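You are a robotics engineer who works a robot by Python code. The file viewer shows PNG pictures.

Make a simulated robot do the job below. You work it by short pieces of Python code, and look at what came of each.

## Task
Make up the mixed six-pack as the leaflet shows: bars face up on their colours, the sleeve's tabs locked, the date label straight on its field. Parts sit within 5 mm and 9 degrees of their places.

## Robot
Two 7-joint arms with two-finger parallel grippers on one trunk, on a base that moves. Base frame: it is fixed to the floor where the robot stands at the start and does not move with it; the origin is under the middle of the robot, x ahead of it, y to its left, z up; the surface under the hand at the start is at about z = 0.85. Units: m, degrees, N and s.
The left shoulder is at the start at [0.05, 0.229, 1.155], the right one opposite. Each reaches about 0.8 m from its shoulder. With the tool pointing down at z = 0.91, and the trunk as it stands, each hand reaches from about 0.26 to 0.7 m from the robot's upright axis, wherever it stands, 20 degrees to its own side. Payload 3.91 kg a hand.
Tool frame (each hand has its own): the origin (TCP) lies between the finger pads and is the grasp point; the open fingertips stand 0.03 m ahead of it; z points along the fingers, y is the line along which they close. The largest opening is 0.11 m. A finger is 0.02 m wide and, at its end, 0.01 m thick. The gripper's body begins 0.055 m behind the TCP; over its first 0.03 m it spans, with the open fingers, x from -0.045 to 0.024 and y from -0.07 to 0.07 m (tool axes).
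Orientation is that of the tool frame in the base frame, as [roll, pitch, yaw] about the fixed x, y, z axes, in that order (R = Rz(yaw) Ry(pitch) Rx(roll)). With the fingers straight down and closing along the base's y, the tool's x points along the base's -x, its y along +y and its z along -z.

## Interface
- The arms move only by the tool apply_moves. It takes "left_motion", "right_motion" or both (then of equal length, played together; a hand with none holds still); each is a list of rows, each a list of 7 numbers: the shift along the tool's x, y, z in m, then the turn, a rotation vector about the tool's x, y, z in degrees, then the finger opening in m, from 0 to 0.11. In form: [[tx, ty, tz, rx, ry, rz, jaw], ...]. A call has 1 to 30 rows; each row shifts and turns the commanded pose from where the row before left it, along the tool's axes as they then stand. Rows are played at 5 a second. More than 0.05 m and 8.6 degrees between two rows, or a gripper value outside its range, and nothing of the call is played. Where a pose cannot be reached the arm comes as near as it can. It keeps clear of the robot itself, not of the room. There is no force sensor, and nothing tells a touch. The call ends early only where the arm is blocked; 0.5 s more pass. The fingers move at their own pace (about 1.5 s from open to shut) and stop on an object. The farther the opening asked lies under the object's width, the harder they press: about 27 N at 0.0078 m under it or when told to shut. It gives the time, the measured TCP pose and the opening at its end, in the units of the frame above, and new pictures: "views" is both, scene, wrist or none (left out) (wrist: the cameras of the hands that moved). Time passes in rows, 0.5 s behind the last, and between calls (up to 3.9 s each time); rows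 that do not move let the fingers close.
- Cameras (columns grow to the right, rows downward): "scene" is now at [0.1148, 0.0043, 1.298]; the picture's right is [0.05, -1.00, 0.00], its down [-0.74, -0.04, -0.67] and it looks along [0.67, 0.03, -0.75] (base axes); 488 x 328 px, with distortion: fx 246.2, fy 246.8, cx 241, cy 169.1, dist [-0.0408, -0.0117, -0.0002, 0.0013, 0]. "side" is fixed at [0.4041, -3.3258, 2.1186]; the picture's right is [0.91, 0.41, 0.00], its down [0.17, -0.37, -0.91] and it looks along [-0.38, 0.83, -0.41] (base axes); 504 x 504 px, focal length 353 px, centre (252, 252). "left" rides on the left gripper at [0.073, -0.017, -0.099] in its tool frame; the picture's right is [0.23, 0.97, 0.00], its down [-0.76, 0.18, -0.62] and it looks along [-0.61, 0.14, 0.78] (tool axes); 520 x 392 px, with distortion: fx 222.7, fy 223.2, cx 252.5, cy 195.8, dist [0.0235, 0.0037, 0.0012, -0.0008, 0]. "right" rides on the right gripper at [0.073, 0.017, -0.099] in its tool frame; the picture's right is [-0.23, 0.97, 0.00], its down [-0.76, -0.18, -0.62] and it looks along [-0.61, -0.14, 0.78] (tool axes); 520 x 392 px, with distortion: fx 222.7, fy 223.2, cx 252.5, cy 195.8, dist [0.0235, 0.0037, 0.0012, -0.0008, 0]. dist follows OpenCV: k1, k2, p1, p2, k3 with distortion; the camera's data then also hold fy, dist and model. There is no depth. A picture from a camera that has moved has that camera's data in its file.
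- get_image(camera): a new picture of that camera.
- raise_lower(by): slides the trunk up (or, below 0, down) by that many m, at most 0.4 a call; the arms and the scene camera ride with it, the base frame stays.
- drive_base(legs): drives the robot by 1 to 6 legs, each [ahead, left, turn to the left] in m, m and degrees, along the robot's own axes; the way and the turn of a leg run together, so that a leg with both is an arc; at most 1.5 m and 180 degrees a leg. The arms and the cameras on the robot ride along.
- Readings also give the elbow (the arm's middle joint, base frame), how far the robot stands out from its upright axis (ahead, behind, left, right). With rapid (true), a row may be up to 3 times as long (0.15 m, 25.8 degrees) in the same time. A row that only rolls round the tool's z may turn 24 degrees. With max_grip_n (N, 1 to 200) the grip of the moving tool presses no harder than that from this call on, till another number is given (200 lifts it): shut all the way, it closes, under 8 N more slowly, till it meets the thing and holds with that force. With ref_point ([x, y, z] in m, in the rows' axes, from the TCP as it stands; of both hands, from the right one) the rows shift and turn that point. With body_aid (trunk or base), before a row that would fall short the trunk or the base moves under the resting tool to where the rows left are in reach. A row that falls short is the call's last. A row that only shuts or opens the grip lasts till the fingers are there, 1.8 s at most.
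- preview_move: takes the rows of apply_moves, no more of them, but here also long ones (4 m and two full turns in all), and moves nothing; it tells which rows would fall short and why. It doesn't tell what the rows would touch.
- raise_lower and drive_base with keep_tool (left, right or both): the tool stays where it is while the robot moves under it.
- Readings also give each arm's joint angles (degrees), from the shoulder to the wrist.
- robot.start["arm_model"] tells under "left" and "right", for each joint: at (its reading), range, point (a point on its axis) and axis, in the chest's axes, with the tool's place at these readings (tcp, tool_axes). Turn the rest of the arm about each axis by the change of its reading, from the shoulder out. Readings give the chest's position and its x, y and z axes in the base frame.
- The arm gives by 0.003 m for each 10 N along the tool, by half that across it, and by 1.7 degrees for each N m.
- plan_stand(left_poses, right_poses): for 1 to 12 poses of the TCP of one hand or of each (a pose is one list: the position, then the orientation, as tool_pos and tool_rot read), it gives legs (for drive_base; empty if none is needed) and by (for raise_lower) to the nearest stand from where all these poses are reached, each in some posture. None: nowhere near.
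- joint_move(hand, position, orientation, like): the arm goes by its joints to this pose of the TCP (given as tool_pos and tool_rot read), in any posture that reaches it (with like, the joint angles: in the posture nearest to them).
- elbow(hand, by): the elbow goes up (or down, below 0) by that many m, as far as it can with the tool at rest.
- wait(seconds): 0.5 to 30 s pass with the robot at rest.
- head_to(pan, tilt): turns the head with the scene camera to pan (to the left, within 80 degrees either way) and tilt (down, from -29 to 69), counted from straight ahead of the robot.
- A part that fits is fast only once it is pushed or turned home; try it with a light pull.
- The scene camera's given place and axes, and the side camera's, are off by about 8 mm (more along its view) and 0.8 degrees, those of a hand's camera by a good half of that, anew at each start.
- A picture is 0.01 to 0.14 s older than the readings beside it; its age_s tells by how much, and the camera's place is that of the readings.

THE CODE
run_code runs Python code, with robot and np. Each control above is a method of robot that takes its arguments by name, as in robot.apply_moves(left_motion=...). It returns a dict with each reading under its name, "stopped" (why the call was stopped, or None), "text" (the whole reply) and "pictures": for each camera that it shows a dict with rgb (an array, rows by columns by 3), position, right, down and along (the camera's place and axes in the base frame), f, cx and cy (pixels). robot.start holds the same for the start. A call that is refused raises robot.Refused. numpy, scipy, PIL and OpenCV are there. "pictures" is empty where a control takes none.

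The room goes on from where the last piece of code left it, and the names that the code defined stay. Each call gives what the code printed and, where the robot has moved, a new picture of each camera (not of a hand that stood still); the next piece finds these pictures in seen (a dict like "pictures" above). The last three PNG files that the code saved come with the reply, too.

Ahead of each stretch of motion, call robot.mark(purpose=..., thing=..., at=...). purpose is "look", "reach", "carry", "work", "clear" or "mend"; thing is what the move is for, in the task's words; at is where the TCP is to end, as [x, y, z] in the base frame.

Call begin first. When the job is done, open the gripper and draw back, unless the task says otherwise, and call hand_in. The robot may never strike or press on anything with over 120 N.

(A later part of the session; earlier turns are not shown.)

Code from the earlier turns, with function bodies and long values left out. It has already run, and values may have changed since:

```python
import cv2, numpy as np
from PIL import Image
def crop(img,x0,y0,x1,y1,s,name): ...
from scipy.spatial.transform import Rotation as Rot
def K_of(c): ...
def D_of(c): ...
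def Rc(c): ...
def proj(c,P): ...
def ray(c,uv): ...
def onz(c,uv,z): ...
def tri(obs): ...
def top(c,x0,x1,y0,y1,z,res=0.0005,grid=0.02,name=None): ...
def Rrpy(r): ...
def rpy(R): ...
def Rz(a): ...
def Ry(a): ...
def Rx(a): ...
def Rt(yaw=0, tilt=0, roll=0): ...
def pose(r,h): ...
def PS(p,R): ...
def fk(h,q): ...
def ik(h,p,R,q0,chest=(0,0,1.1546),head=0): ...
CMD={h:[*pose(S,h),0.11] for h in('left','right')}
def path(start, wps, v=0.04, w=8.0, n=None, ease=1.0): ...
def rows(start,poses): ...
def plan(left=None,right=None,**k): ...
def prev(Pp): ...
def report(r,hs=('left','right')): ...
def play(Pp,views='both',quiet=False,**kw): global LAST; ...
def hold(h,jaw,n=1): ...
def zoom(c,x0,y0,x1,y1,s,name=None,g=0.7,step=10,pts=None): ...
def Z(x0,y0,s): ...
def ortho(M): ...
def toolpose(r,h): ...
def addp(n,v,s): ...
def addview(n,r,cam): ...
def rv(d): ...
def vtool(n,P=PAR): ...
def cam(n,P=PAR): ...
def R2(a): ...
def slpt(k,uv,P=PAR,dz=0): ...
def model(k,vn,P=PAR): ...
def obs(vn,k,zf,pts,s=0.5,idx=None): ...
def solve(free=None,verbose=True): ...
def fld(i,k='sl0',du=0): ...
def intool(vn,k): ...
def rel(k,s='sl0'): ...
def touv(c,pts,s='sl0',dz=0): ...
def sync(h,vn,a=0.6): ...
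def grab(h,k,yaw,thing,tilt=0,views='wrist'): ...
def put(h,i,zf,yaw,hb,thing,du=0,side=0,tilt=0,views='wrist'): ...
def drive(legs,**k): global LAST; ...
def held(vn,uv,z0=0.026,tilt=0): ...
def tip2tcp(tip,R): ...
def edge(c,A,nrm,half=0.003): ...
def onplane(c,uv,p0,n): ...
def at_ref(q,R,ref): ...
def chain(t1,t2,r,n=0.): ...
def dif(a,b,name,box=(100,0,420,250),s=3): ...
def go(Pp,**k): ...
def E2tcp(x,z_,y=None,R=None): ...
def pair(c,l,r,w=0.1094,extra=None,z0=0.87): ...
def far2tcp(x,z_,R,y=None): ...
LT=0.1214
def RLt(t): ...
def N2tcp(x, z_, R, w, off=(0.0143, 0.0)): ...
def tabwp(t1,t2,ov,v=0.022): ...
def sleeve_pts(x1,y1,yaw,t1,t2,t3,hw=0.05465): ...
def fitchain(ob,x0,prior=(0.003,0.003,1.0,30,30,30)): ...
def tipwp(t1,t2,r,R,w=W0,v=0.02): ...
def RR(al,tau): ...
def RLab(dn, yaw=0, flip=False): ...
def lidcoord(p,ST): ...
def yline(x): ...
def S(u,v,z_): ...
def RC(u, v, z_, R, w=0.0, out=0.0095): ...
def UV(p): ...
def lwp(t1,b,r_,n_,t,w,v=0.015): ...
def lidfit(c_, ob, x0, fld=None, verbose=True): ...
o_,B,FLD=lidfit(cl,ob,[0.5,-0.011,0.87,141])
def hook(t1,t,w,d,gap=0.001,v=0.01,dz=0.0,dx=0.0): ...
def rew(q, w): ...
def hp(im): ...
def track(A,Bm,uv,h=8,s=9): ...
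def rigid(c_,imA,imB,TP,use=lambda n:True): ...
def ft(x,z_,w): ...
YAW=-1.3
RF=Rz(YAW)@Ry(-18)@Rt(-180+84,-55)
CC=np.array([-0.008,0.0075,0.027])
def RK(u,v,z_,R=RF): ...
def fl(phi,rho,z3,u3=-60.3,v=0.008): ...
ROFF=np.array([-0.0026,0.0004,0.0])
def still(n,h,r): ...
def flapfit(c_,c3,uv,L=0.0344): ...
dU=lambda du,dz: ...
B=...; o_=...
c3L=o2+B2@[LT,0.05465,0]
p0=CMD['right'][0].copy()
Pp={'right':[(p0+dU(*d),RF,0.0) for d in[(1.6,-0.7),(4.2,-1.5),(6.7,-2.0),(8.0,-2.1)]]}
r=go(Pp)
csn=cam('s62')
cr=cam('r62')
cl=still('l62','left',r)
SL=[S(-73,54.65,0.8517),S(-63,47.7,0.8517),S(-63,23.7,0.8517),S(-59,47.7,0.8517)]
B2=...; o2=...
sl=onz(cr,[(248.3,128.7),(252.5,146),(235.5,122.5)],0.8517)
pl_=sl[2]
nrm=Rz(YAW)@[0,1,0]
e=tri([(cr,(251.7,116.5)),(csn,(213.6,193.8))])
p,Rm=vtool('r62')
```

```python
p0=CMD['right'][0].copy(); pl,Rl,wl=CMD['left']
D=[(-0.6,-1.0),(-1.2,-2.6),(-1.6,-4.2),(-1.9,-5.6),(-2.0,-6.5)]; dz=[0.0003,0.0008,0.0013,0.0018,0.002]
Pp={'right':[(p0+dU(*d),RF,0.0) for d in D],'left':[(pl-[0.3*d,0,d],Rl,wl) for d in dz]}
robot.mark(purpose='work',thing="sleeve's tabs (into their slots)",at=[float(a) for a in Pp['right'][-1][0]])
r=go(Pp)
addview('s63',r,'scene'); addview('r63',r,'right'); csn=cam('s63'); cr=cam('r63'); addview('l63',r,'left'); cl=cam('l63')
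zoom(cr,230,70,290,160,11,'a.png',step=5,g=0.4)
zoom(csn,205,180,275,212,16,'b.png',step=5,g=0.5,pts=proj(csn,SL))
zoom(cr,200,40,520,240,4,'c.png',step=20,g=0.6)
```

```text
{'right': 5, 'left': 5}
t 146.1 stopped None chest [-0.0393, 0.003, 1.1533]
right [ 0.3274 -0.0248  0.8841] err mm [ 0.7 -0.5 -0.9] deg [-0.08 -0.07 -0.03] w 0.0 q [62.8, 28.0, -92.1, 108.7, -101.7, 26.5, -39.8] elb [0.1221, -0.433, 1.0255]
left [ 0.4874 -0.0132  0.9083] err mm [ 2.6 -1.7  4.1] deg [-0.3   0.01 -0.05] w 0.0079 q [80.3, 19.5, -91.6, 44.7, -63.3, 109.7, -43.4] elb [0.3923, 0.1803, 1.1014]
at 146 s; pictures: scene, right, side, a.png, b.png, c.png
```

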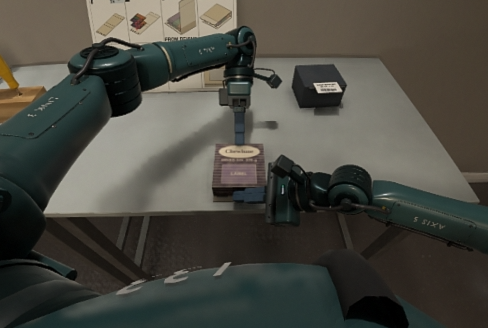

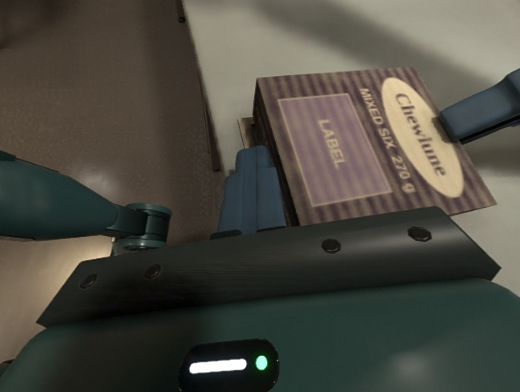

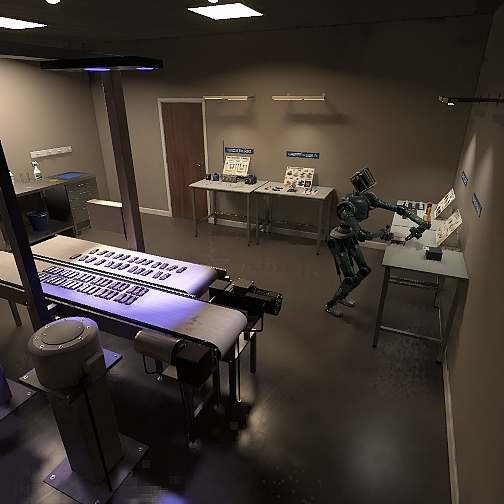

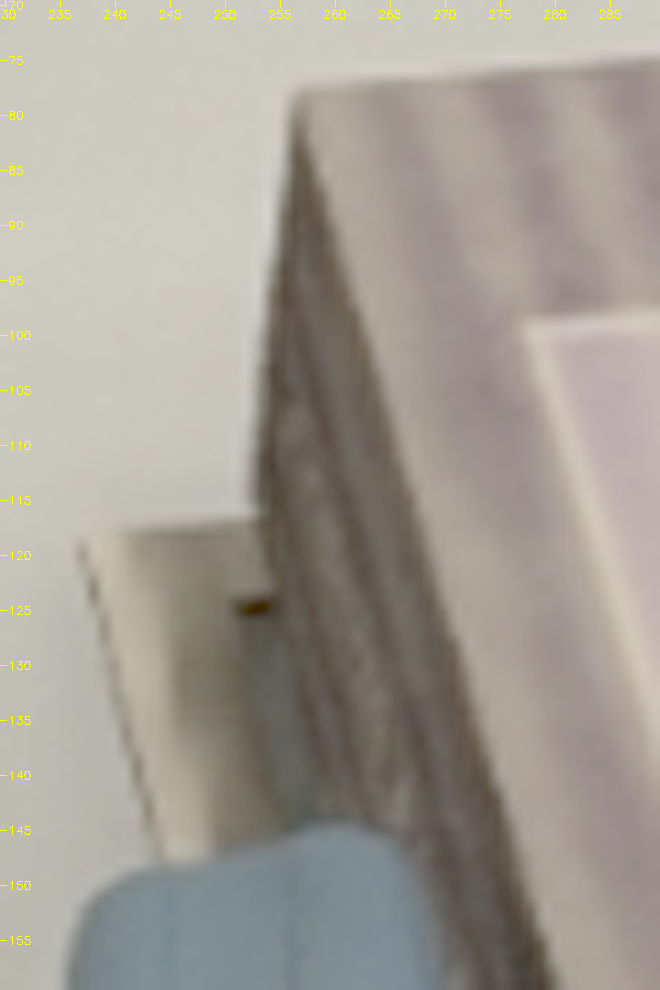

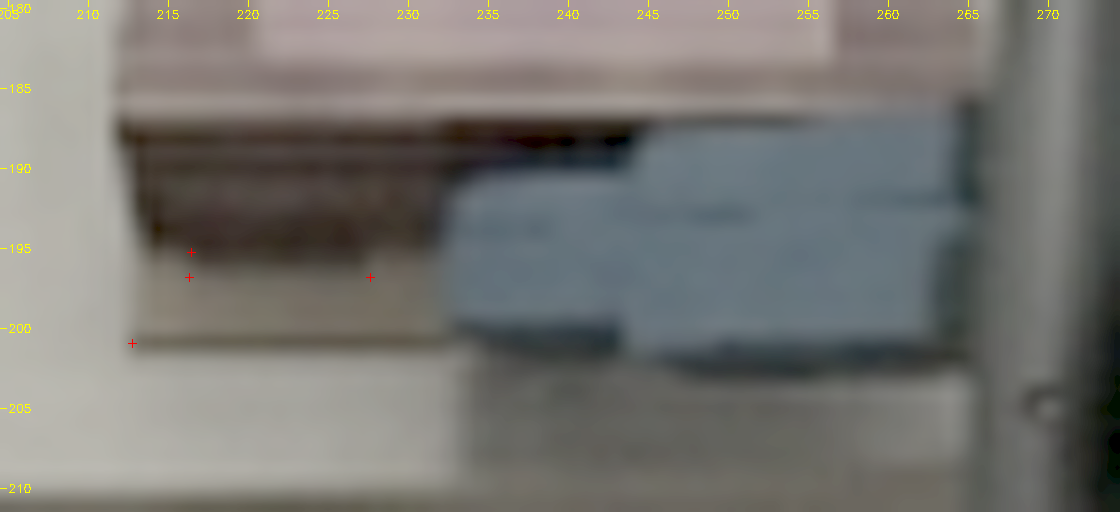

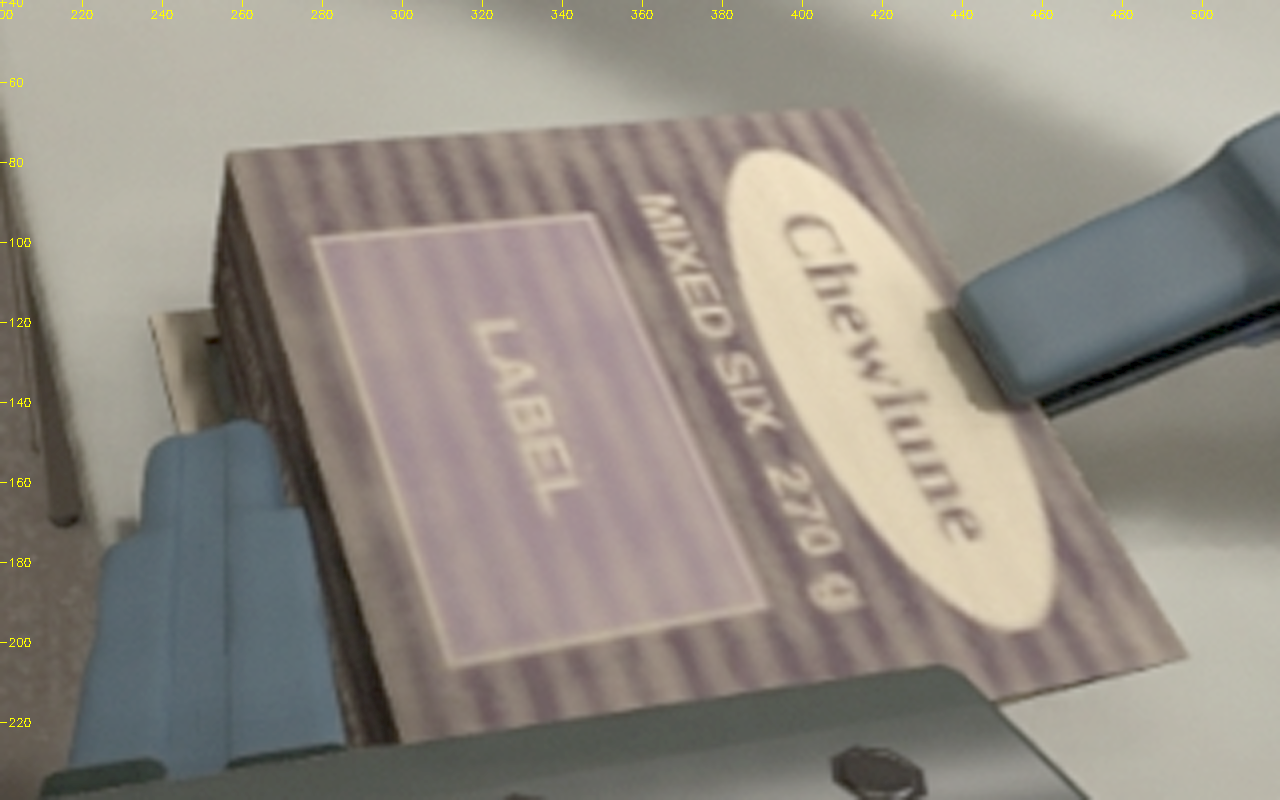

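```python
o2,B2,_=lidfit(cr,[('c2R',(496.5,203.3)),('c2L',(413.3,66)),('c3L',(256.5,78)),('f0R',(391.3,192)),('f1R',(311.7,206.5)),('f1L',(277,98.7)),('f0L',(347.3,92.3))],[0.468,-0.011,0.888,180],fld=FLD)
print('c2',UV(o2),'c3',UV(o2+B2[:,0]*LT))
sl=onz(cr,[(250.8,124),(255,143),(236.8,118)],0.8517); print([UV(a) for a in sl])
pl_=sl[2]
for n,uv in[('c3L',(256.3,78)),('eL',(252.4,113.5))]: print(n,UV(onplane(cr,[uv],pl_,nrm)[0]))
for z_ in(0.850,0.8517): print([UV(a) for a in onz(cr,[(255.5,130),(258.5,142)],z_)])
p,Rm=vtool('r63'); print('corner',UV(p+Rm@CC),UV(cr['position']))
a=zoom(cam('r62'),240,108,270,150,20,step=5,g=0.35); b=zoom(cr,242,104,272,146,20,step=5,g=0.35); Image.fromarray(np.hstack([a,b])).save('a.png')
a=zoom(cam('l62'),325,50,395,100,12,step=5,g=0.45); b=zoom(cl,325,50,395,100,12,step=5,g=0.45); Image.fromarray(np.vstack([a,b])).save('b.png')
```

```text
origin [ 0.469  -0.0098  0.8869] b 178.6 v axis [0.023 1.    0.003] field [] res [-0.1 -0.2  0.2  0.3  1.7 -0.2  0.5 -0.5 -0.4  0.8 -1.3 -0.1 -0.6 -0.2]
c2 [ 61.4   1.4 886.9] c3 [-60.    1.4 889.9]
[array([-62.1,  50.1, 851.7]), array([-62.9,  32.4, 851.7]), array([-72. ,  57.3, 851.7])]
c3L [-60.8  57.3 888.9]
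eL [-59.4  57.3 854.9]
[array([-59.2,  45.2, 850. ]), array([-59.4,  33.9, 850. ])]
[array([-59.7,  44. , 851.7]), array([-59.9,  32.9, 851.7])]
corner [-63.5   0.7 866.5] [-103.9  -57.9  999.2]
at 146 s; pictures: a.png, b.png
```

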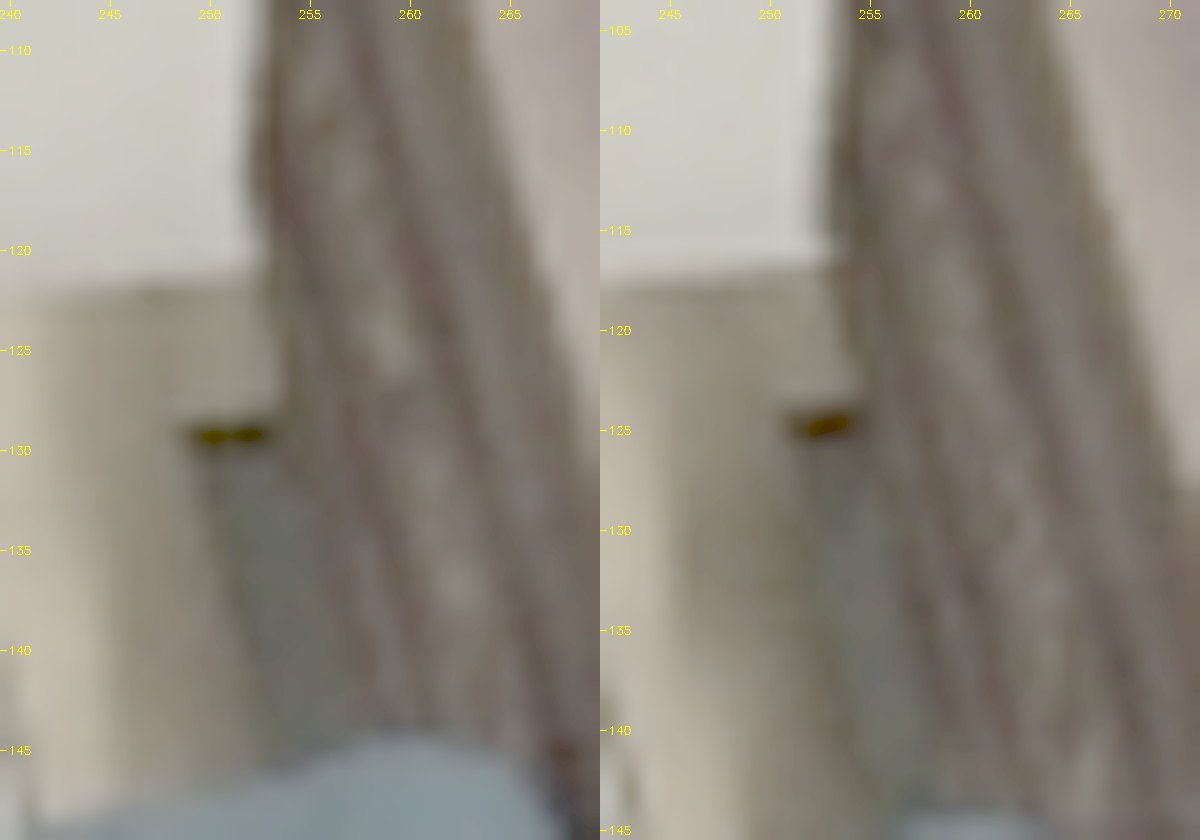

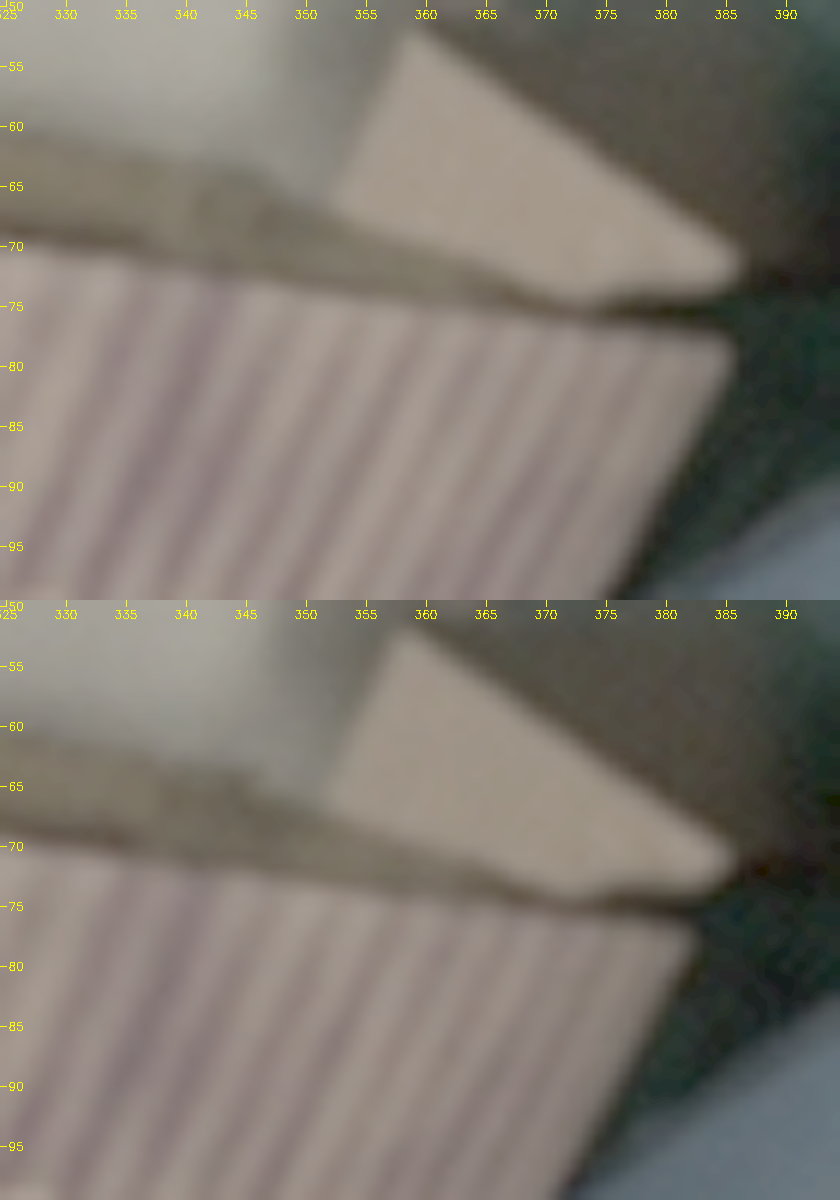

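```python
p0=CMD['right'][0].copy()
D=[(-0.5,-0.4),(-1.0,-1.1),(-1.4,-2.0)]
Pp={'right':[(p0+dU(*d),RF,0.0) for d in D]}
r=go(Pp)
addview('s64',r,'scene'); addview('r64',r,'right'); csn=cam('s64'); cr=cam('r64'); cl=still('l64','left',r)
a=zoom(cam('r63'),242,104,272,146,20,step=5,g=0.35); b=zoom(cr,243,103,273,145,20,step=5,g=0.35); Image.fromarray(np.hstack([a,b])).save('a.png')
a=zoom(cam('l63'),325,50,395,100,12,step=5,g=0.45); b=zoom(cl,325,50,395,100,12,step=5,g=0.45); Image.fromarray(np.vstack([a,b])).save('b.png')
zoom(cr,200,40,520,240,4,'c.png',step=20,g=0.6)
```

```text
{'right': 3}
t 147.0 stopped None chest [-0.0391, 0.0031, 1.1532]
right [ 0.3263 -0.0249  0.8826] err mm [ 1.  -0.6 -0.4] deg [-0.23  0.07  0.01] w 0.0 q [62.6, 28.1, -92.2, 108.9, -102.3, 26.5, -39.4] elb [0.1222, -0.4343, 1.0212]
at 147 s; pictures: scene, side, a.png, b.png, c.png
```

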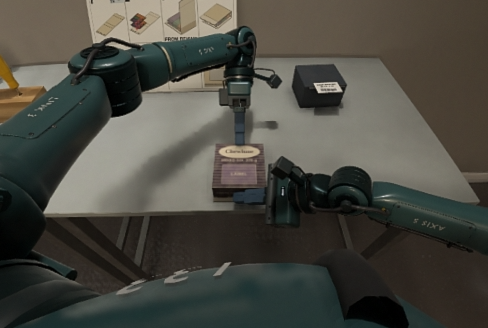

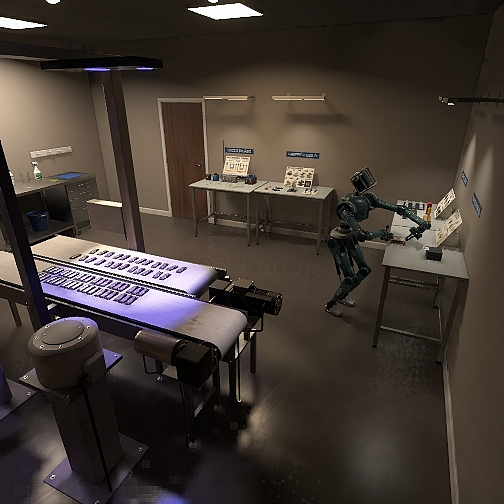

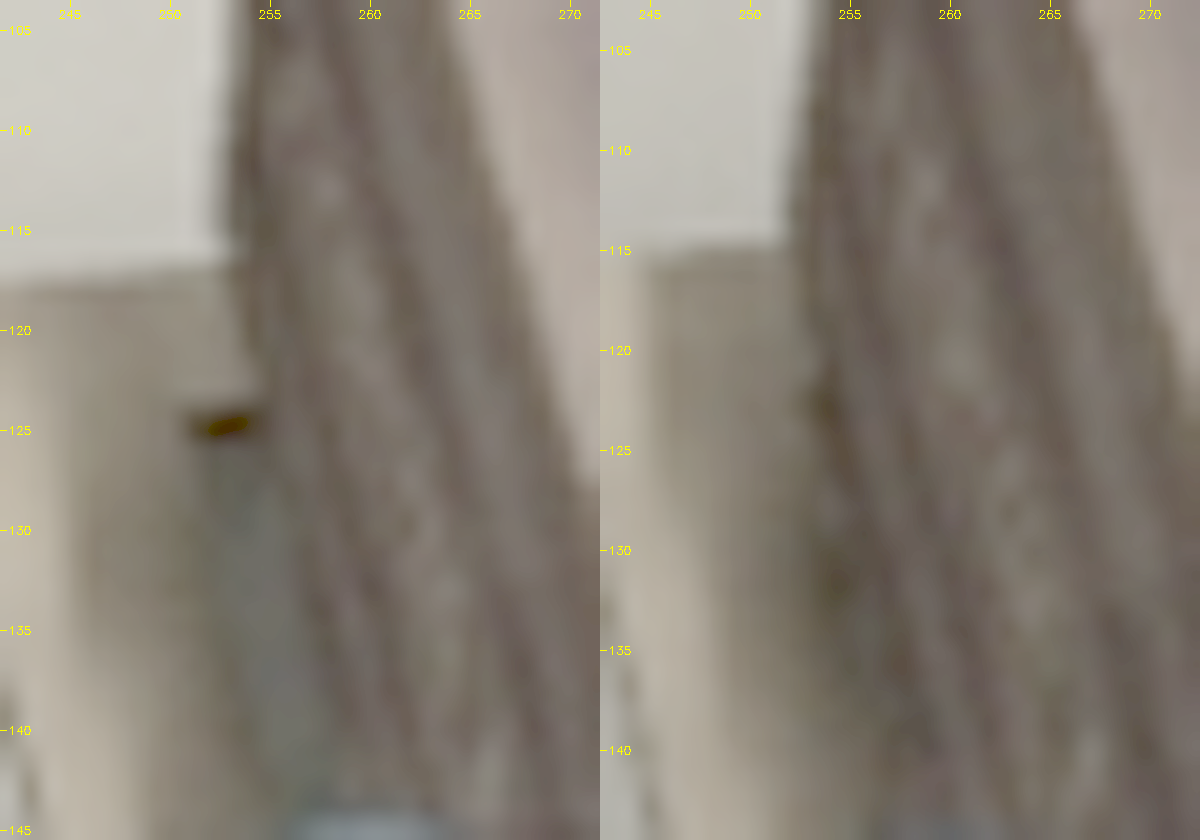

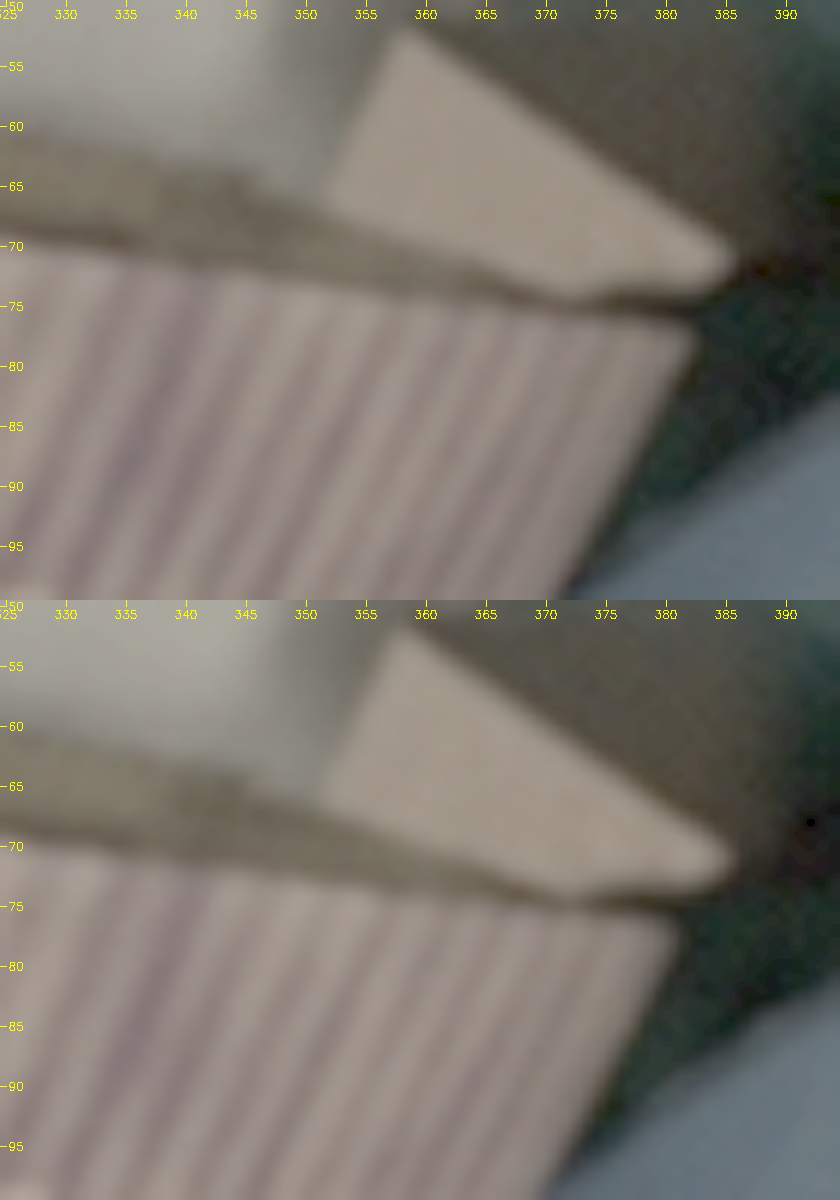

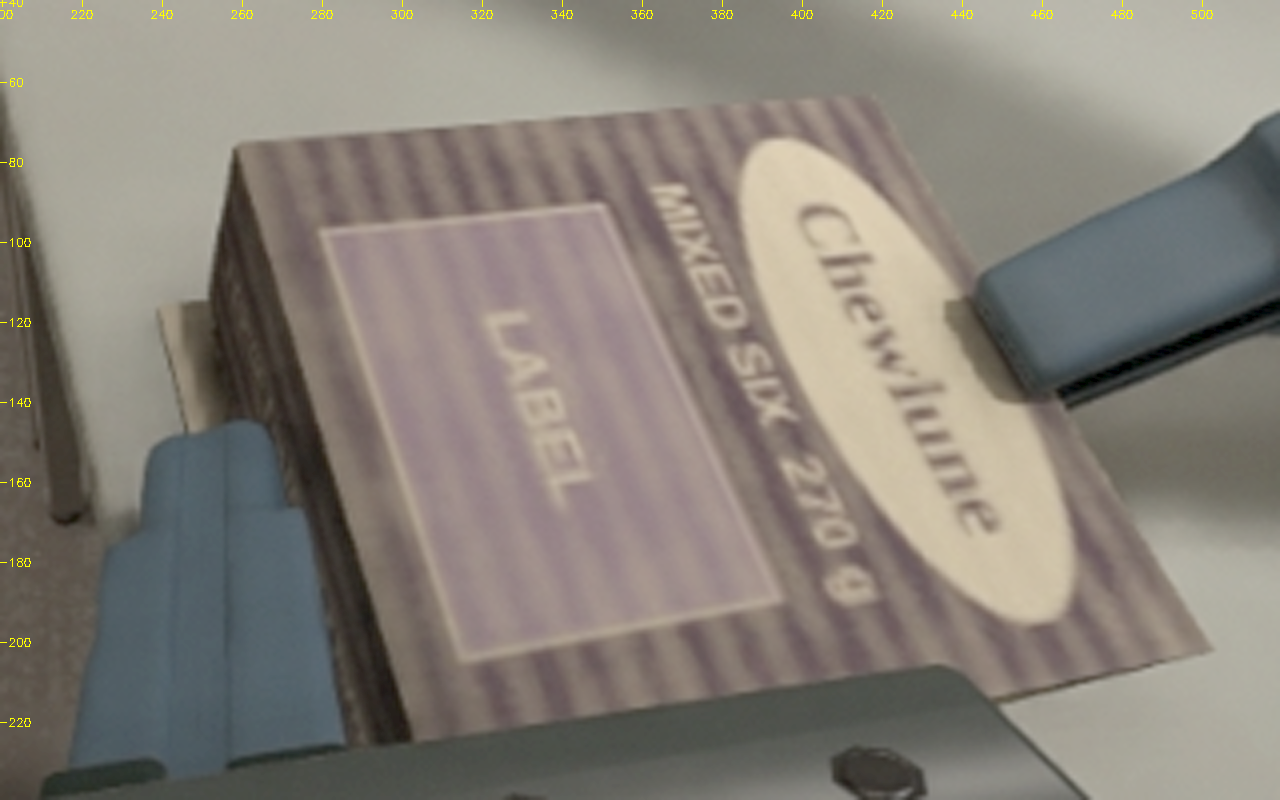

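```python
o2,B2,_=lidfit(cr,[('c2R',(503,201.7)),('c2L',(418.5,63.3)),('c3L',(258.7,75.5)),('f0R',(395,190)),('f1R',(314.5,205)),('f1L',(279.3,96.5)),('f0L',(350.5,90))],[0.468,-0.011,0.888,180],fld=FLD)
print('c2',UV(o2),'c3',UV(o2+B2[:,0]*LT)); p,Rm=vtool('r64'); print('corner',UV(p+Rm@CC),'cmd',UV(CMD['right'][0]-ROFF+RF@CC))
ROFF=np.array([-0.0018,0.0004,0.0003])
RP=Rz(YAW)@Ry(-3)@Rt(-180+84,-52)
Rh=Rot.from_rotvec(0.5*Rot.from_matrix(RP@RF.T).as_rotvec()).as_matrix()@RF
wps=[(RK(-70,0,0.869),RF,0.0,0.008),(RK(-70,0,0.892,Rh),Rh,0.0,0.014),(RK(-58,0,0.8985,RP),RP,0.0,0.01),(RK(-55,0,0.893,RP),RP,0.0,0.005),(RK(-55,0,0.8885,RP),RP,0.0,0.003)]
robot.mark(purpose='work',thing="sleeve's tabs (press home)",at=[float(a) for a in wps[-1][0]])
Pp=plan(right=wps)
for q in Pp['right']: print(UV(q[0]-ROFF+q[1]@CC),UV(q[0]-ROFF+q[1]@[-0.01,0.0153,0.001]))
r=go(Pp)
addview('s65',r,'scene'); addview('r65',r,'right'); csn=cam('s65'); cr=cam('r65'); cl=still('l65','left',r)
a=zoom(cam('l64'),325,50,395,100,12,step=5,g=0.45); b=zoom(cl,325,50,395,100,12,step=5,g=0.45); Image.fromarray(np.vstack([a,b])).save('b.png')
zoom(csn,205,170,275,212,16,'a.png',step=5,g=0.5,pts=proj(csn,SL))
zoom(cr,200,60,520,260,4,'c.png',step=20,g=0.6)
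```

```text
origin [ 0.4681 -0.0103  0.8871] b 179.1 v axis [0.027 1.    0.001] field [] res [-0.   0.  -0.3 -0.1  2.   0.   0.6 -0.2 -0.6  0.6 -1.1 -0.1 -0.5 -0.4]
c2 [ 60.5   0.9 887.1] c3 [-60.9   1.4 889.1]
corner [-65.8   0.2 864.5] cmd [-63.7  -0.  865. ]
[-68.3  -0.  866.3] [-67.2 -23.2 880.6]
[-70.4  -0.  873.6] [-68.9 -23.1 888. ]
[-70.4   0.  887.2] [-68.  -22.9 901.8]
[-68.    0.  894.6] [-64.7 -22.7 909.2]
[-59.9   0.1 898.3] [-55.6 -22.4 913. ]
[-56.2   0.  896.9] [-51.5 -22.4 911.6]
[-55.   -0.  892.4] [-50.3 -22.4 907.1]
[-55.   -0.  889.6] [-50.3 -22.4 904.3]
[-55.   -0.  888.5] [-50.3 -22.4 903.2]
{'right': 9}
t 149.0 stopped None chest [-0.04, 0.0035, 1.1561]
right [ 0.3414 -0.0241  0.9139] err mm [ 1.3 -0.7  2.7] deg [ 0.09 -0.02  0.23] w 0.0 q [68.5, 23.7, -88.6, 103.1, -84.7, 39.8, -37.5] elb [0.1501, -0.4198, 1.0495]
at 149 s; pictures: scene, right, side, b.png, a.png, c.png
```

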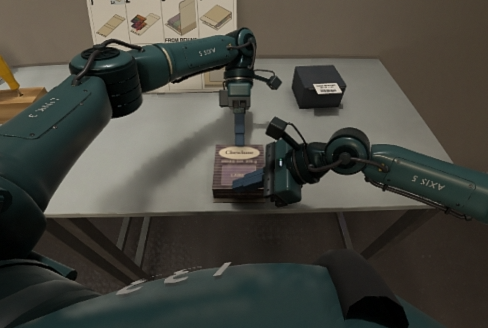

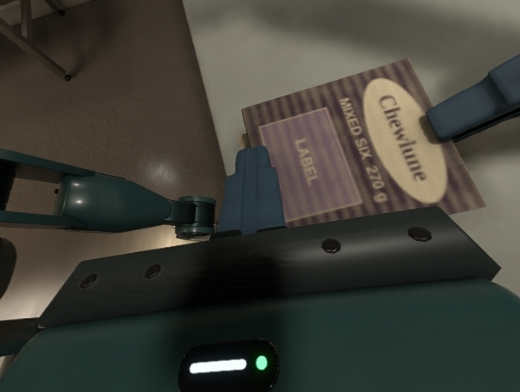

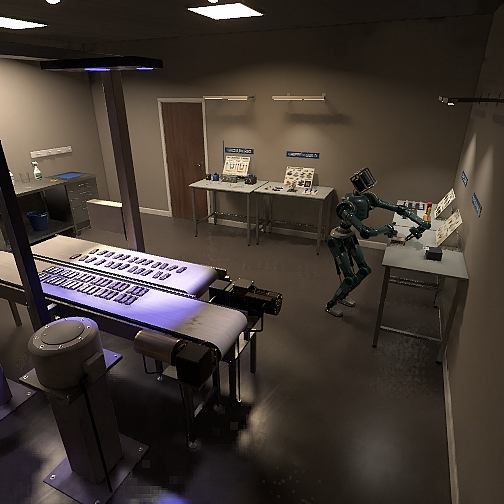

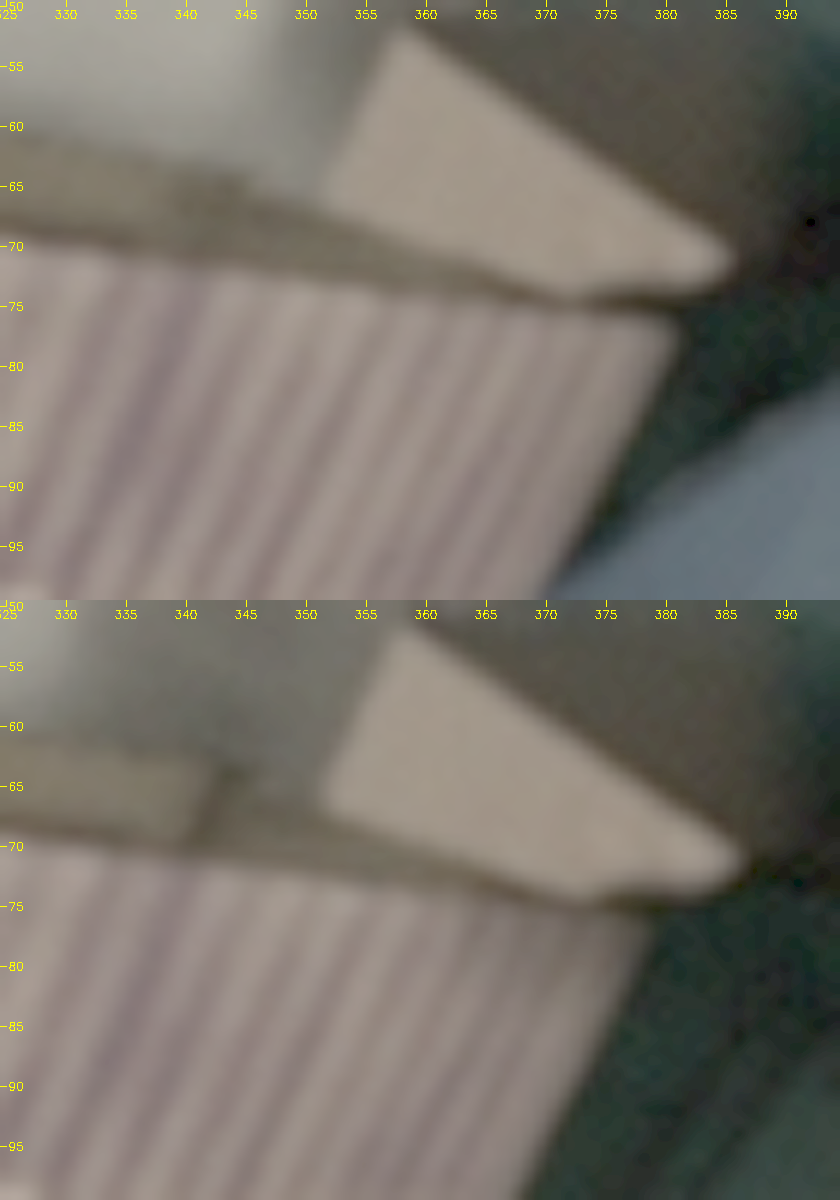

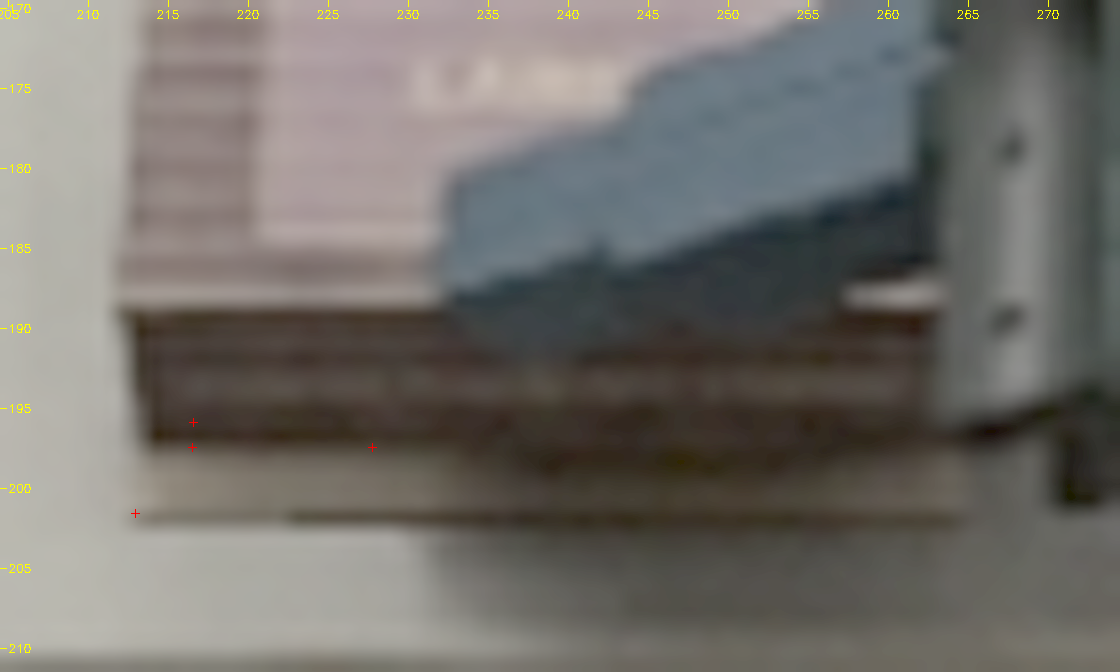

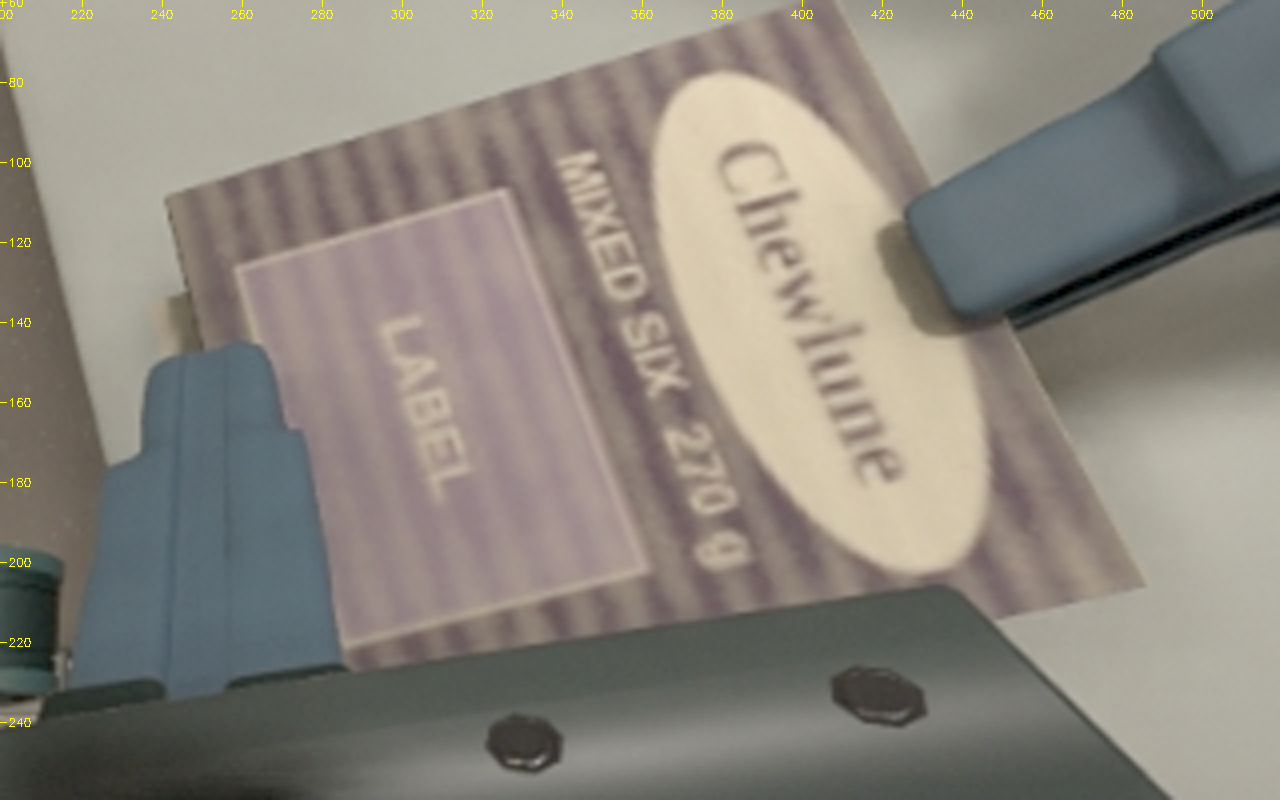

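```python
wps=[(RK(-55.5,0,0.895,RP),RP,0.0,0.008),(RK(-68,0,0.8955,RP),RP,0.0,0.012),(RK(-71,0,0.880,Rh),Rh,0.0,0.014),(RK(-68,0,0.867),RF,0.0,0.01),(RK(-62.3,0,0.866),RF,0.0,0.004)]
robot.mark(purpose='work',thing="sleeve's tabs (light pull to try the lock)",at=[float(a) for a in wps[-1][0]])
Pp=plan(right=wps)
for q in Pp['right']: print(UV(q[0]-ROFF+q[1]@CC),UV(q[0]-ROFF+q[1]@[-0.01,0.0153,0.001]))
r=go(Pp)
addview('s66',r,'scene'); addview('r66',r,'right'); cl=still('l66','left',r)
p0=CMD['right'][0].copy()
r=go({'right':[(p0+dU(*d),RF,0.0) for d in[(0,1.0),(0,2.6),(0,3.8)]]})
addview('s67',r,'scene'); addview('r67',r,'right'); csn=cam('s67'); cr=cam('r67'); cl=still('l67','left',r)
Image.fromarray(np.vstack([zoom(cam(n),325,55,395,90,12,step=5,g=0.45) for n in('l65','l66','l67')])).save('b.png')
Image.fromarray(np.vstack([zoom(cam(n),205,180,275,207,16,step=5,g=0.5) for n in('s66','s67')])).save('a.png')
Image.fromarray(np.hstack([zoom(cam(n),230,70,280,155,11,step=5,g=0.4) for n in('r66','r67')])).save('c.png')
```

```text
[-55.2  -0.  893.1] [-50.4 -22.4 907.8]
[-60.8   0.  895.4] [-56.  -22.4 910.1]
[-69.4   0.1 893.8] [-65.2 -22.5 908.5]
[-71.1  -0.  881. ] [-68.1 -22.8 895.7]
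[-69.5  -0.  871.3] [-67.6 -23.  885.8]
[-67.9  -0.  866.8] [-66.8 -23.2 881.1]
[-64.7  -0.  866.1] [-63.7 -23.2 880.4]
[-62.3  -0.  866. ] [-61.3 -23.1 880.3]
{'right': 8}
t 150.8 stopped None chest [-0.0401, 0.0034, 1.156]
right [ 0.3258 -0.0242  0.8848] err mm [-1.7  0.1  0.4] deg [ 0.13 -0.07  0.29] w 0.0 q [62.4, 28.0, -92.2, 108.5, -101.2, 26.2, -40.7] elb [0.1225, -0.4344, 1.0251]
{'right': 3}
t 151.8 stopped None chest [-0.0396, 0.0036, 1.1559]
right [ 0.3261 -0.0237  0.886 ] err mm [-1.4  0.6 -2.2] deg [-0.14  0.1   0.21] w 0.0 q [62.8, 28.0, -92.1, 108.6, -100.6, 26.7, -40.7] elb [0.1253, -0.4378, 1.0287]
at 152 s; pictures: scene, right, side, b.png, a.png, c.png
```

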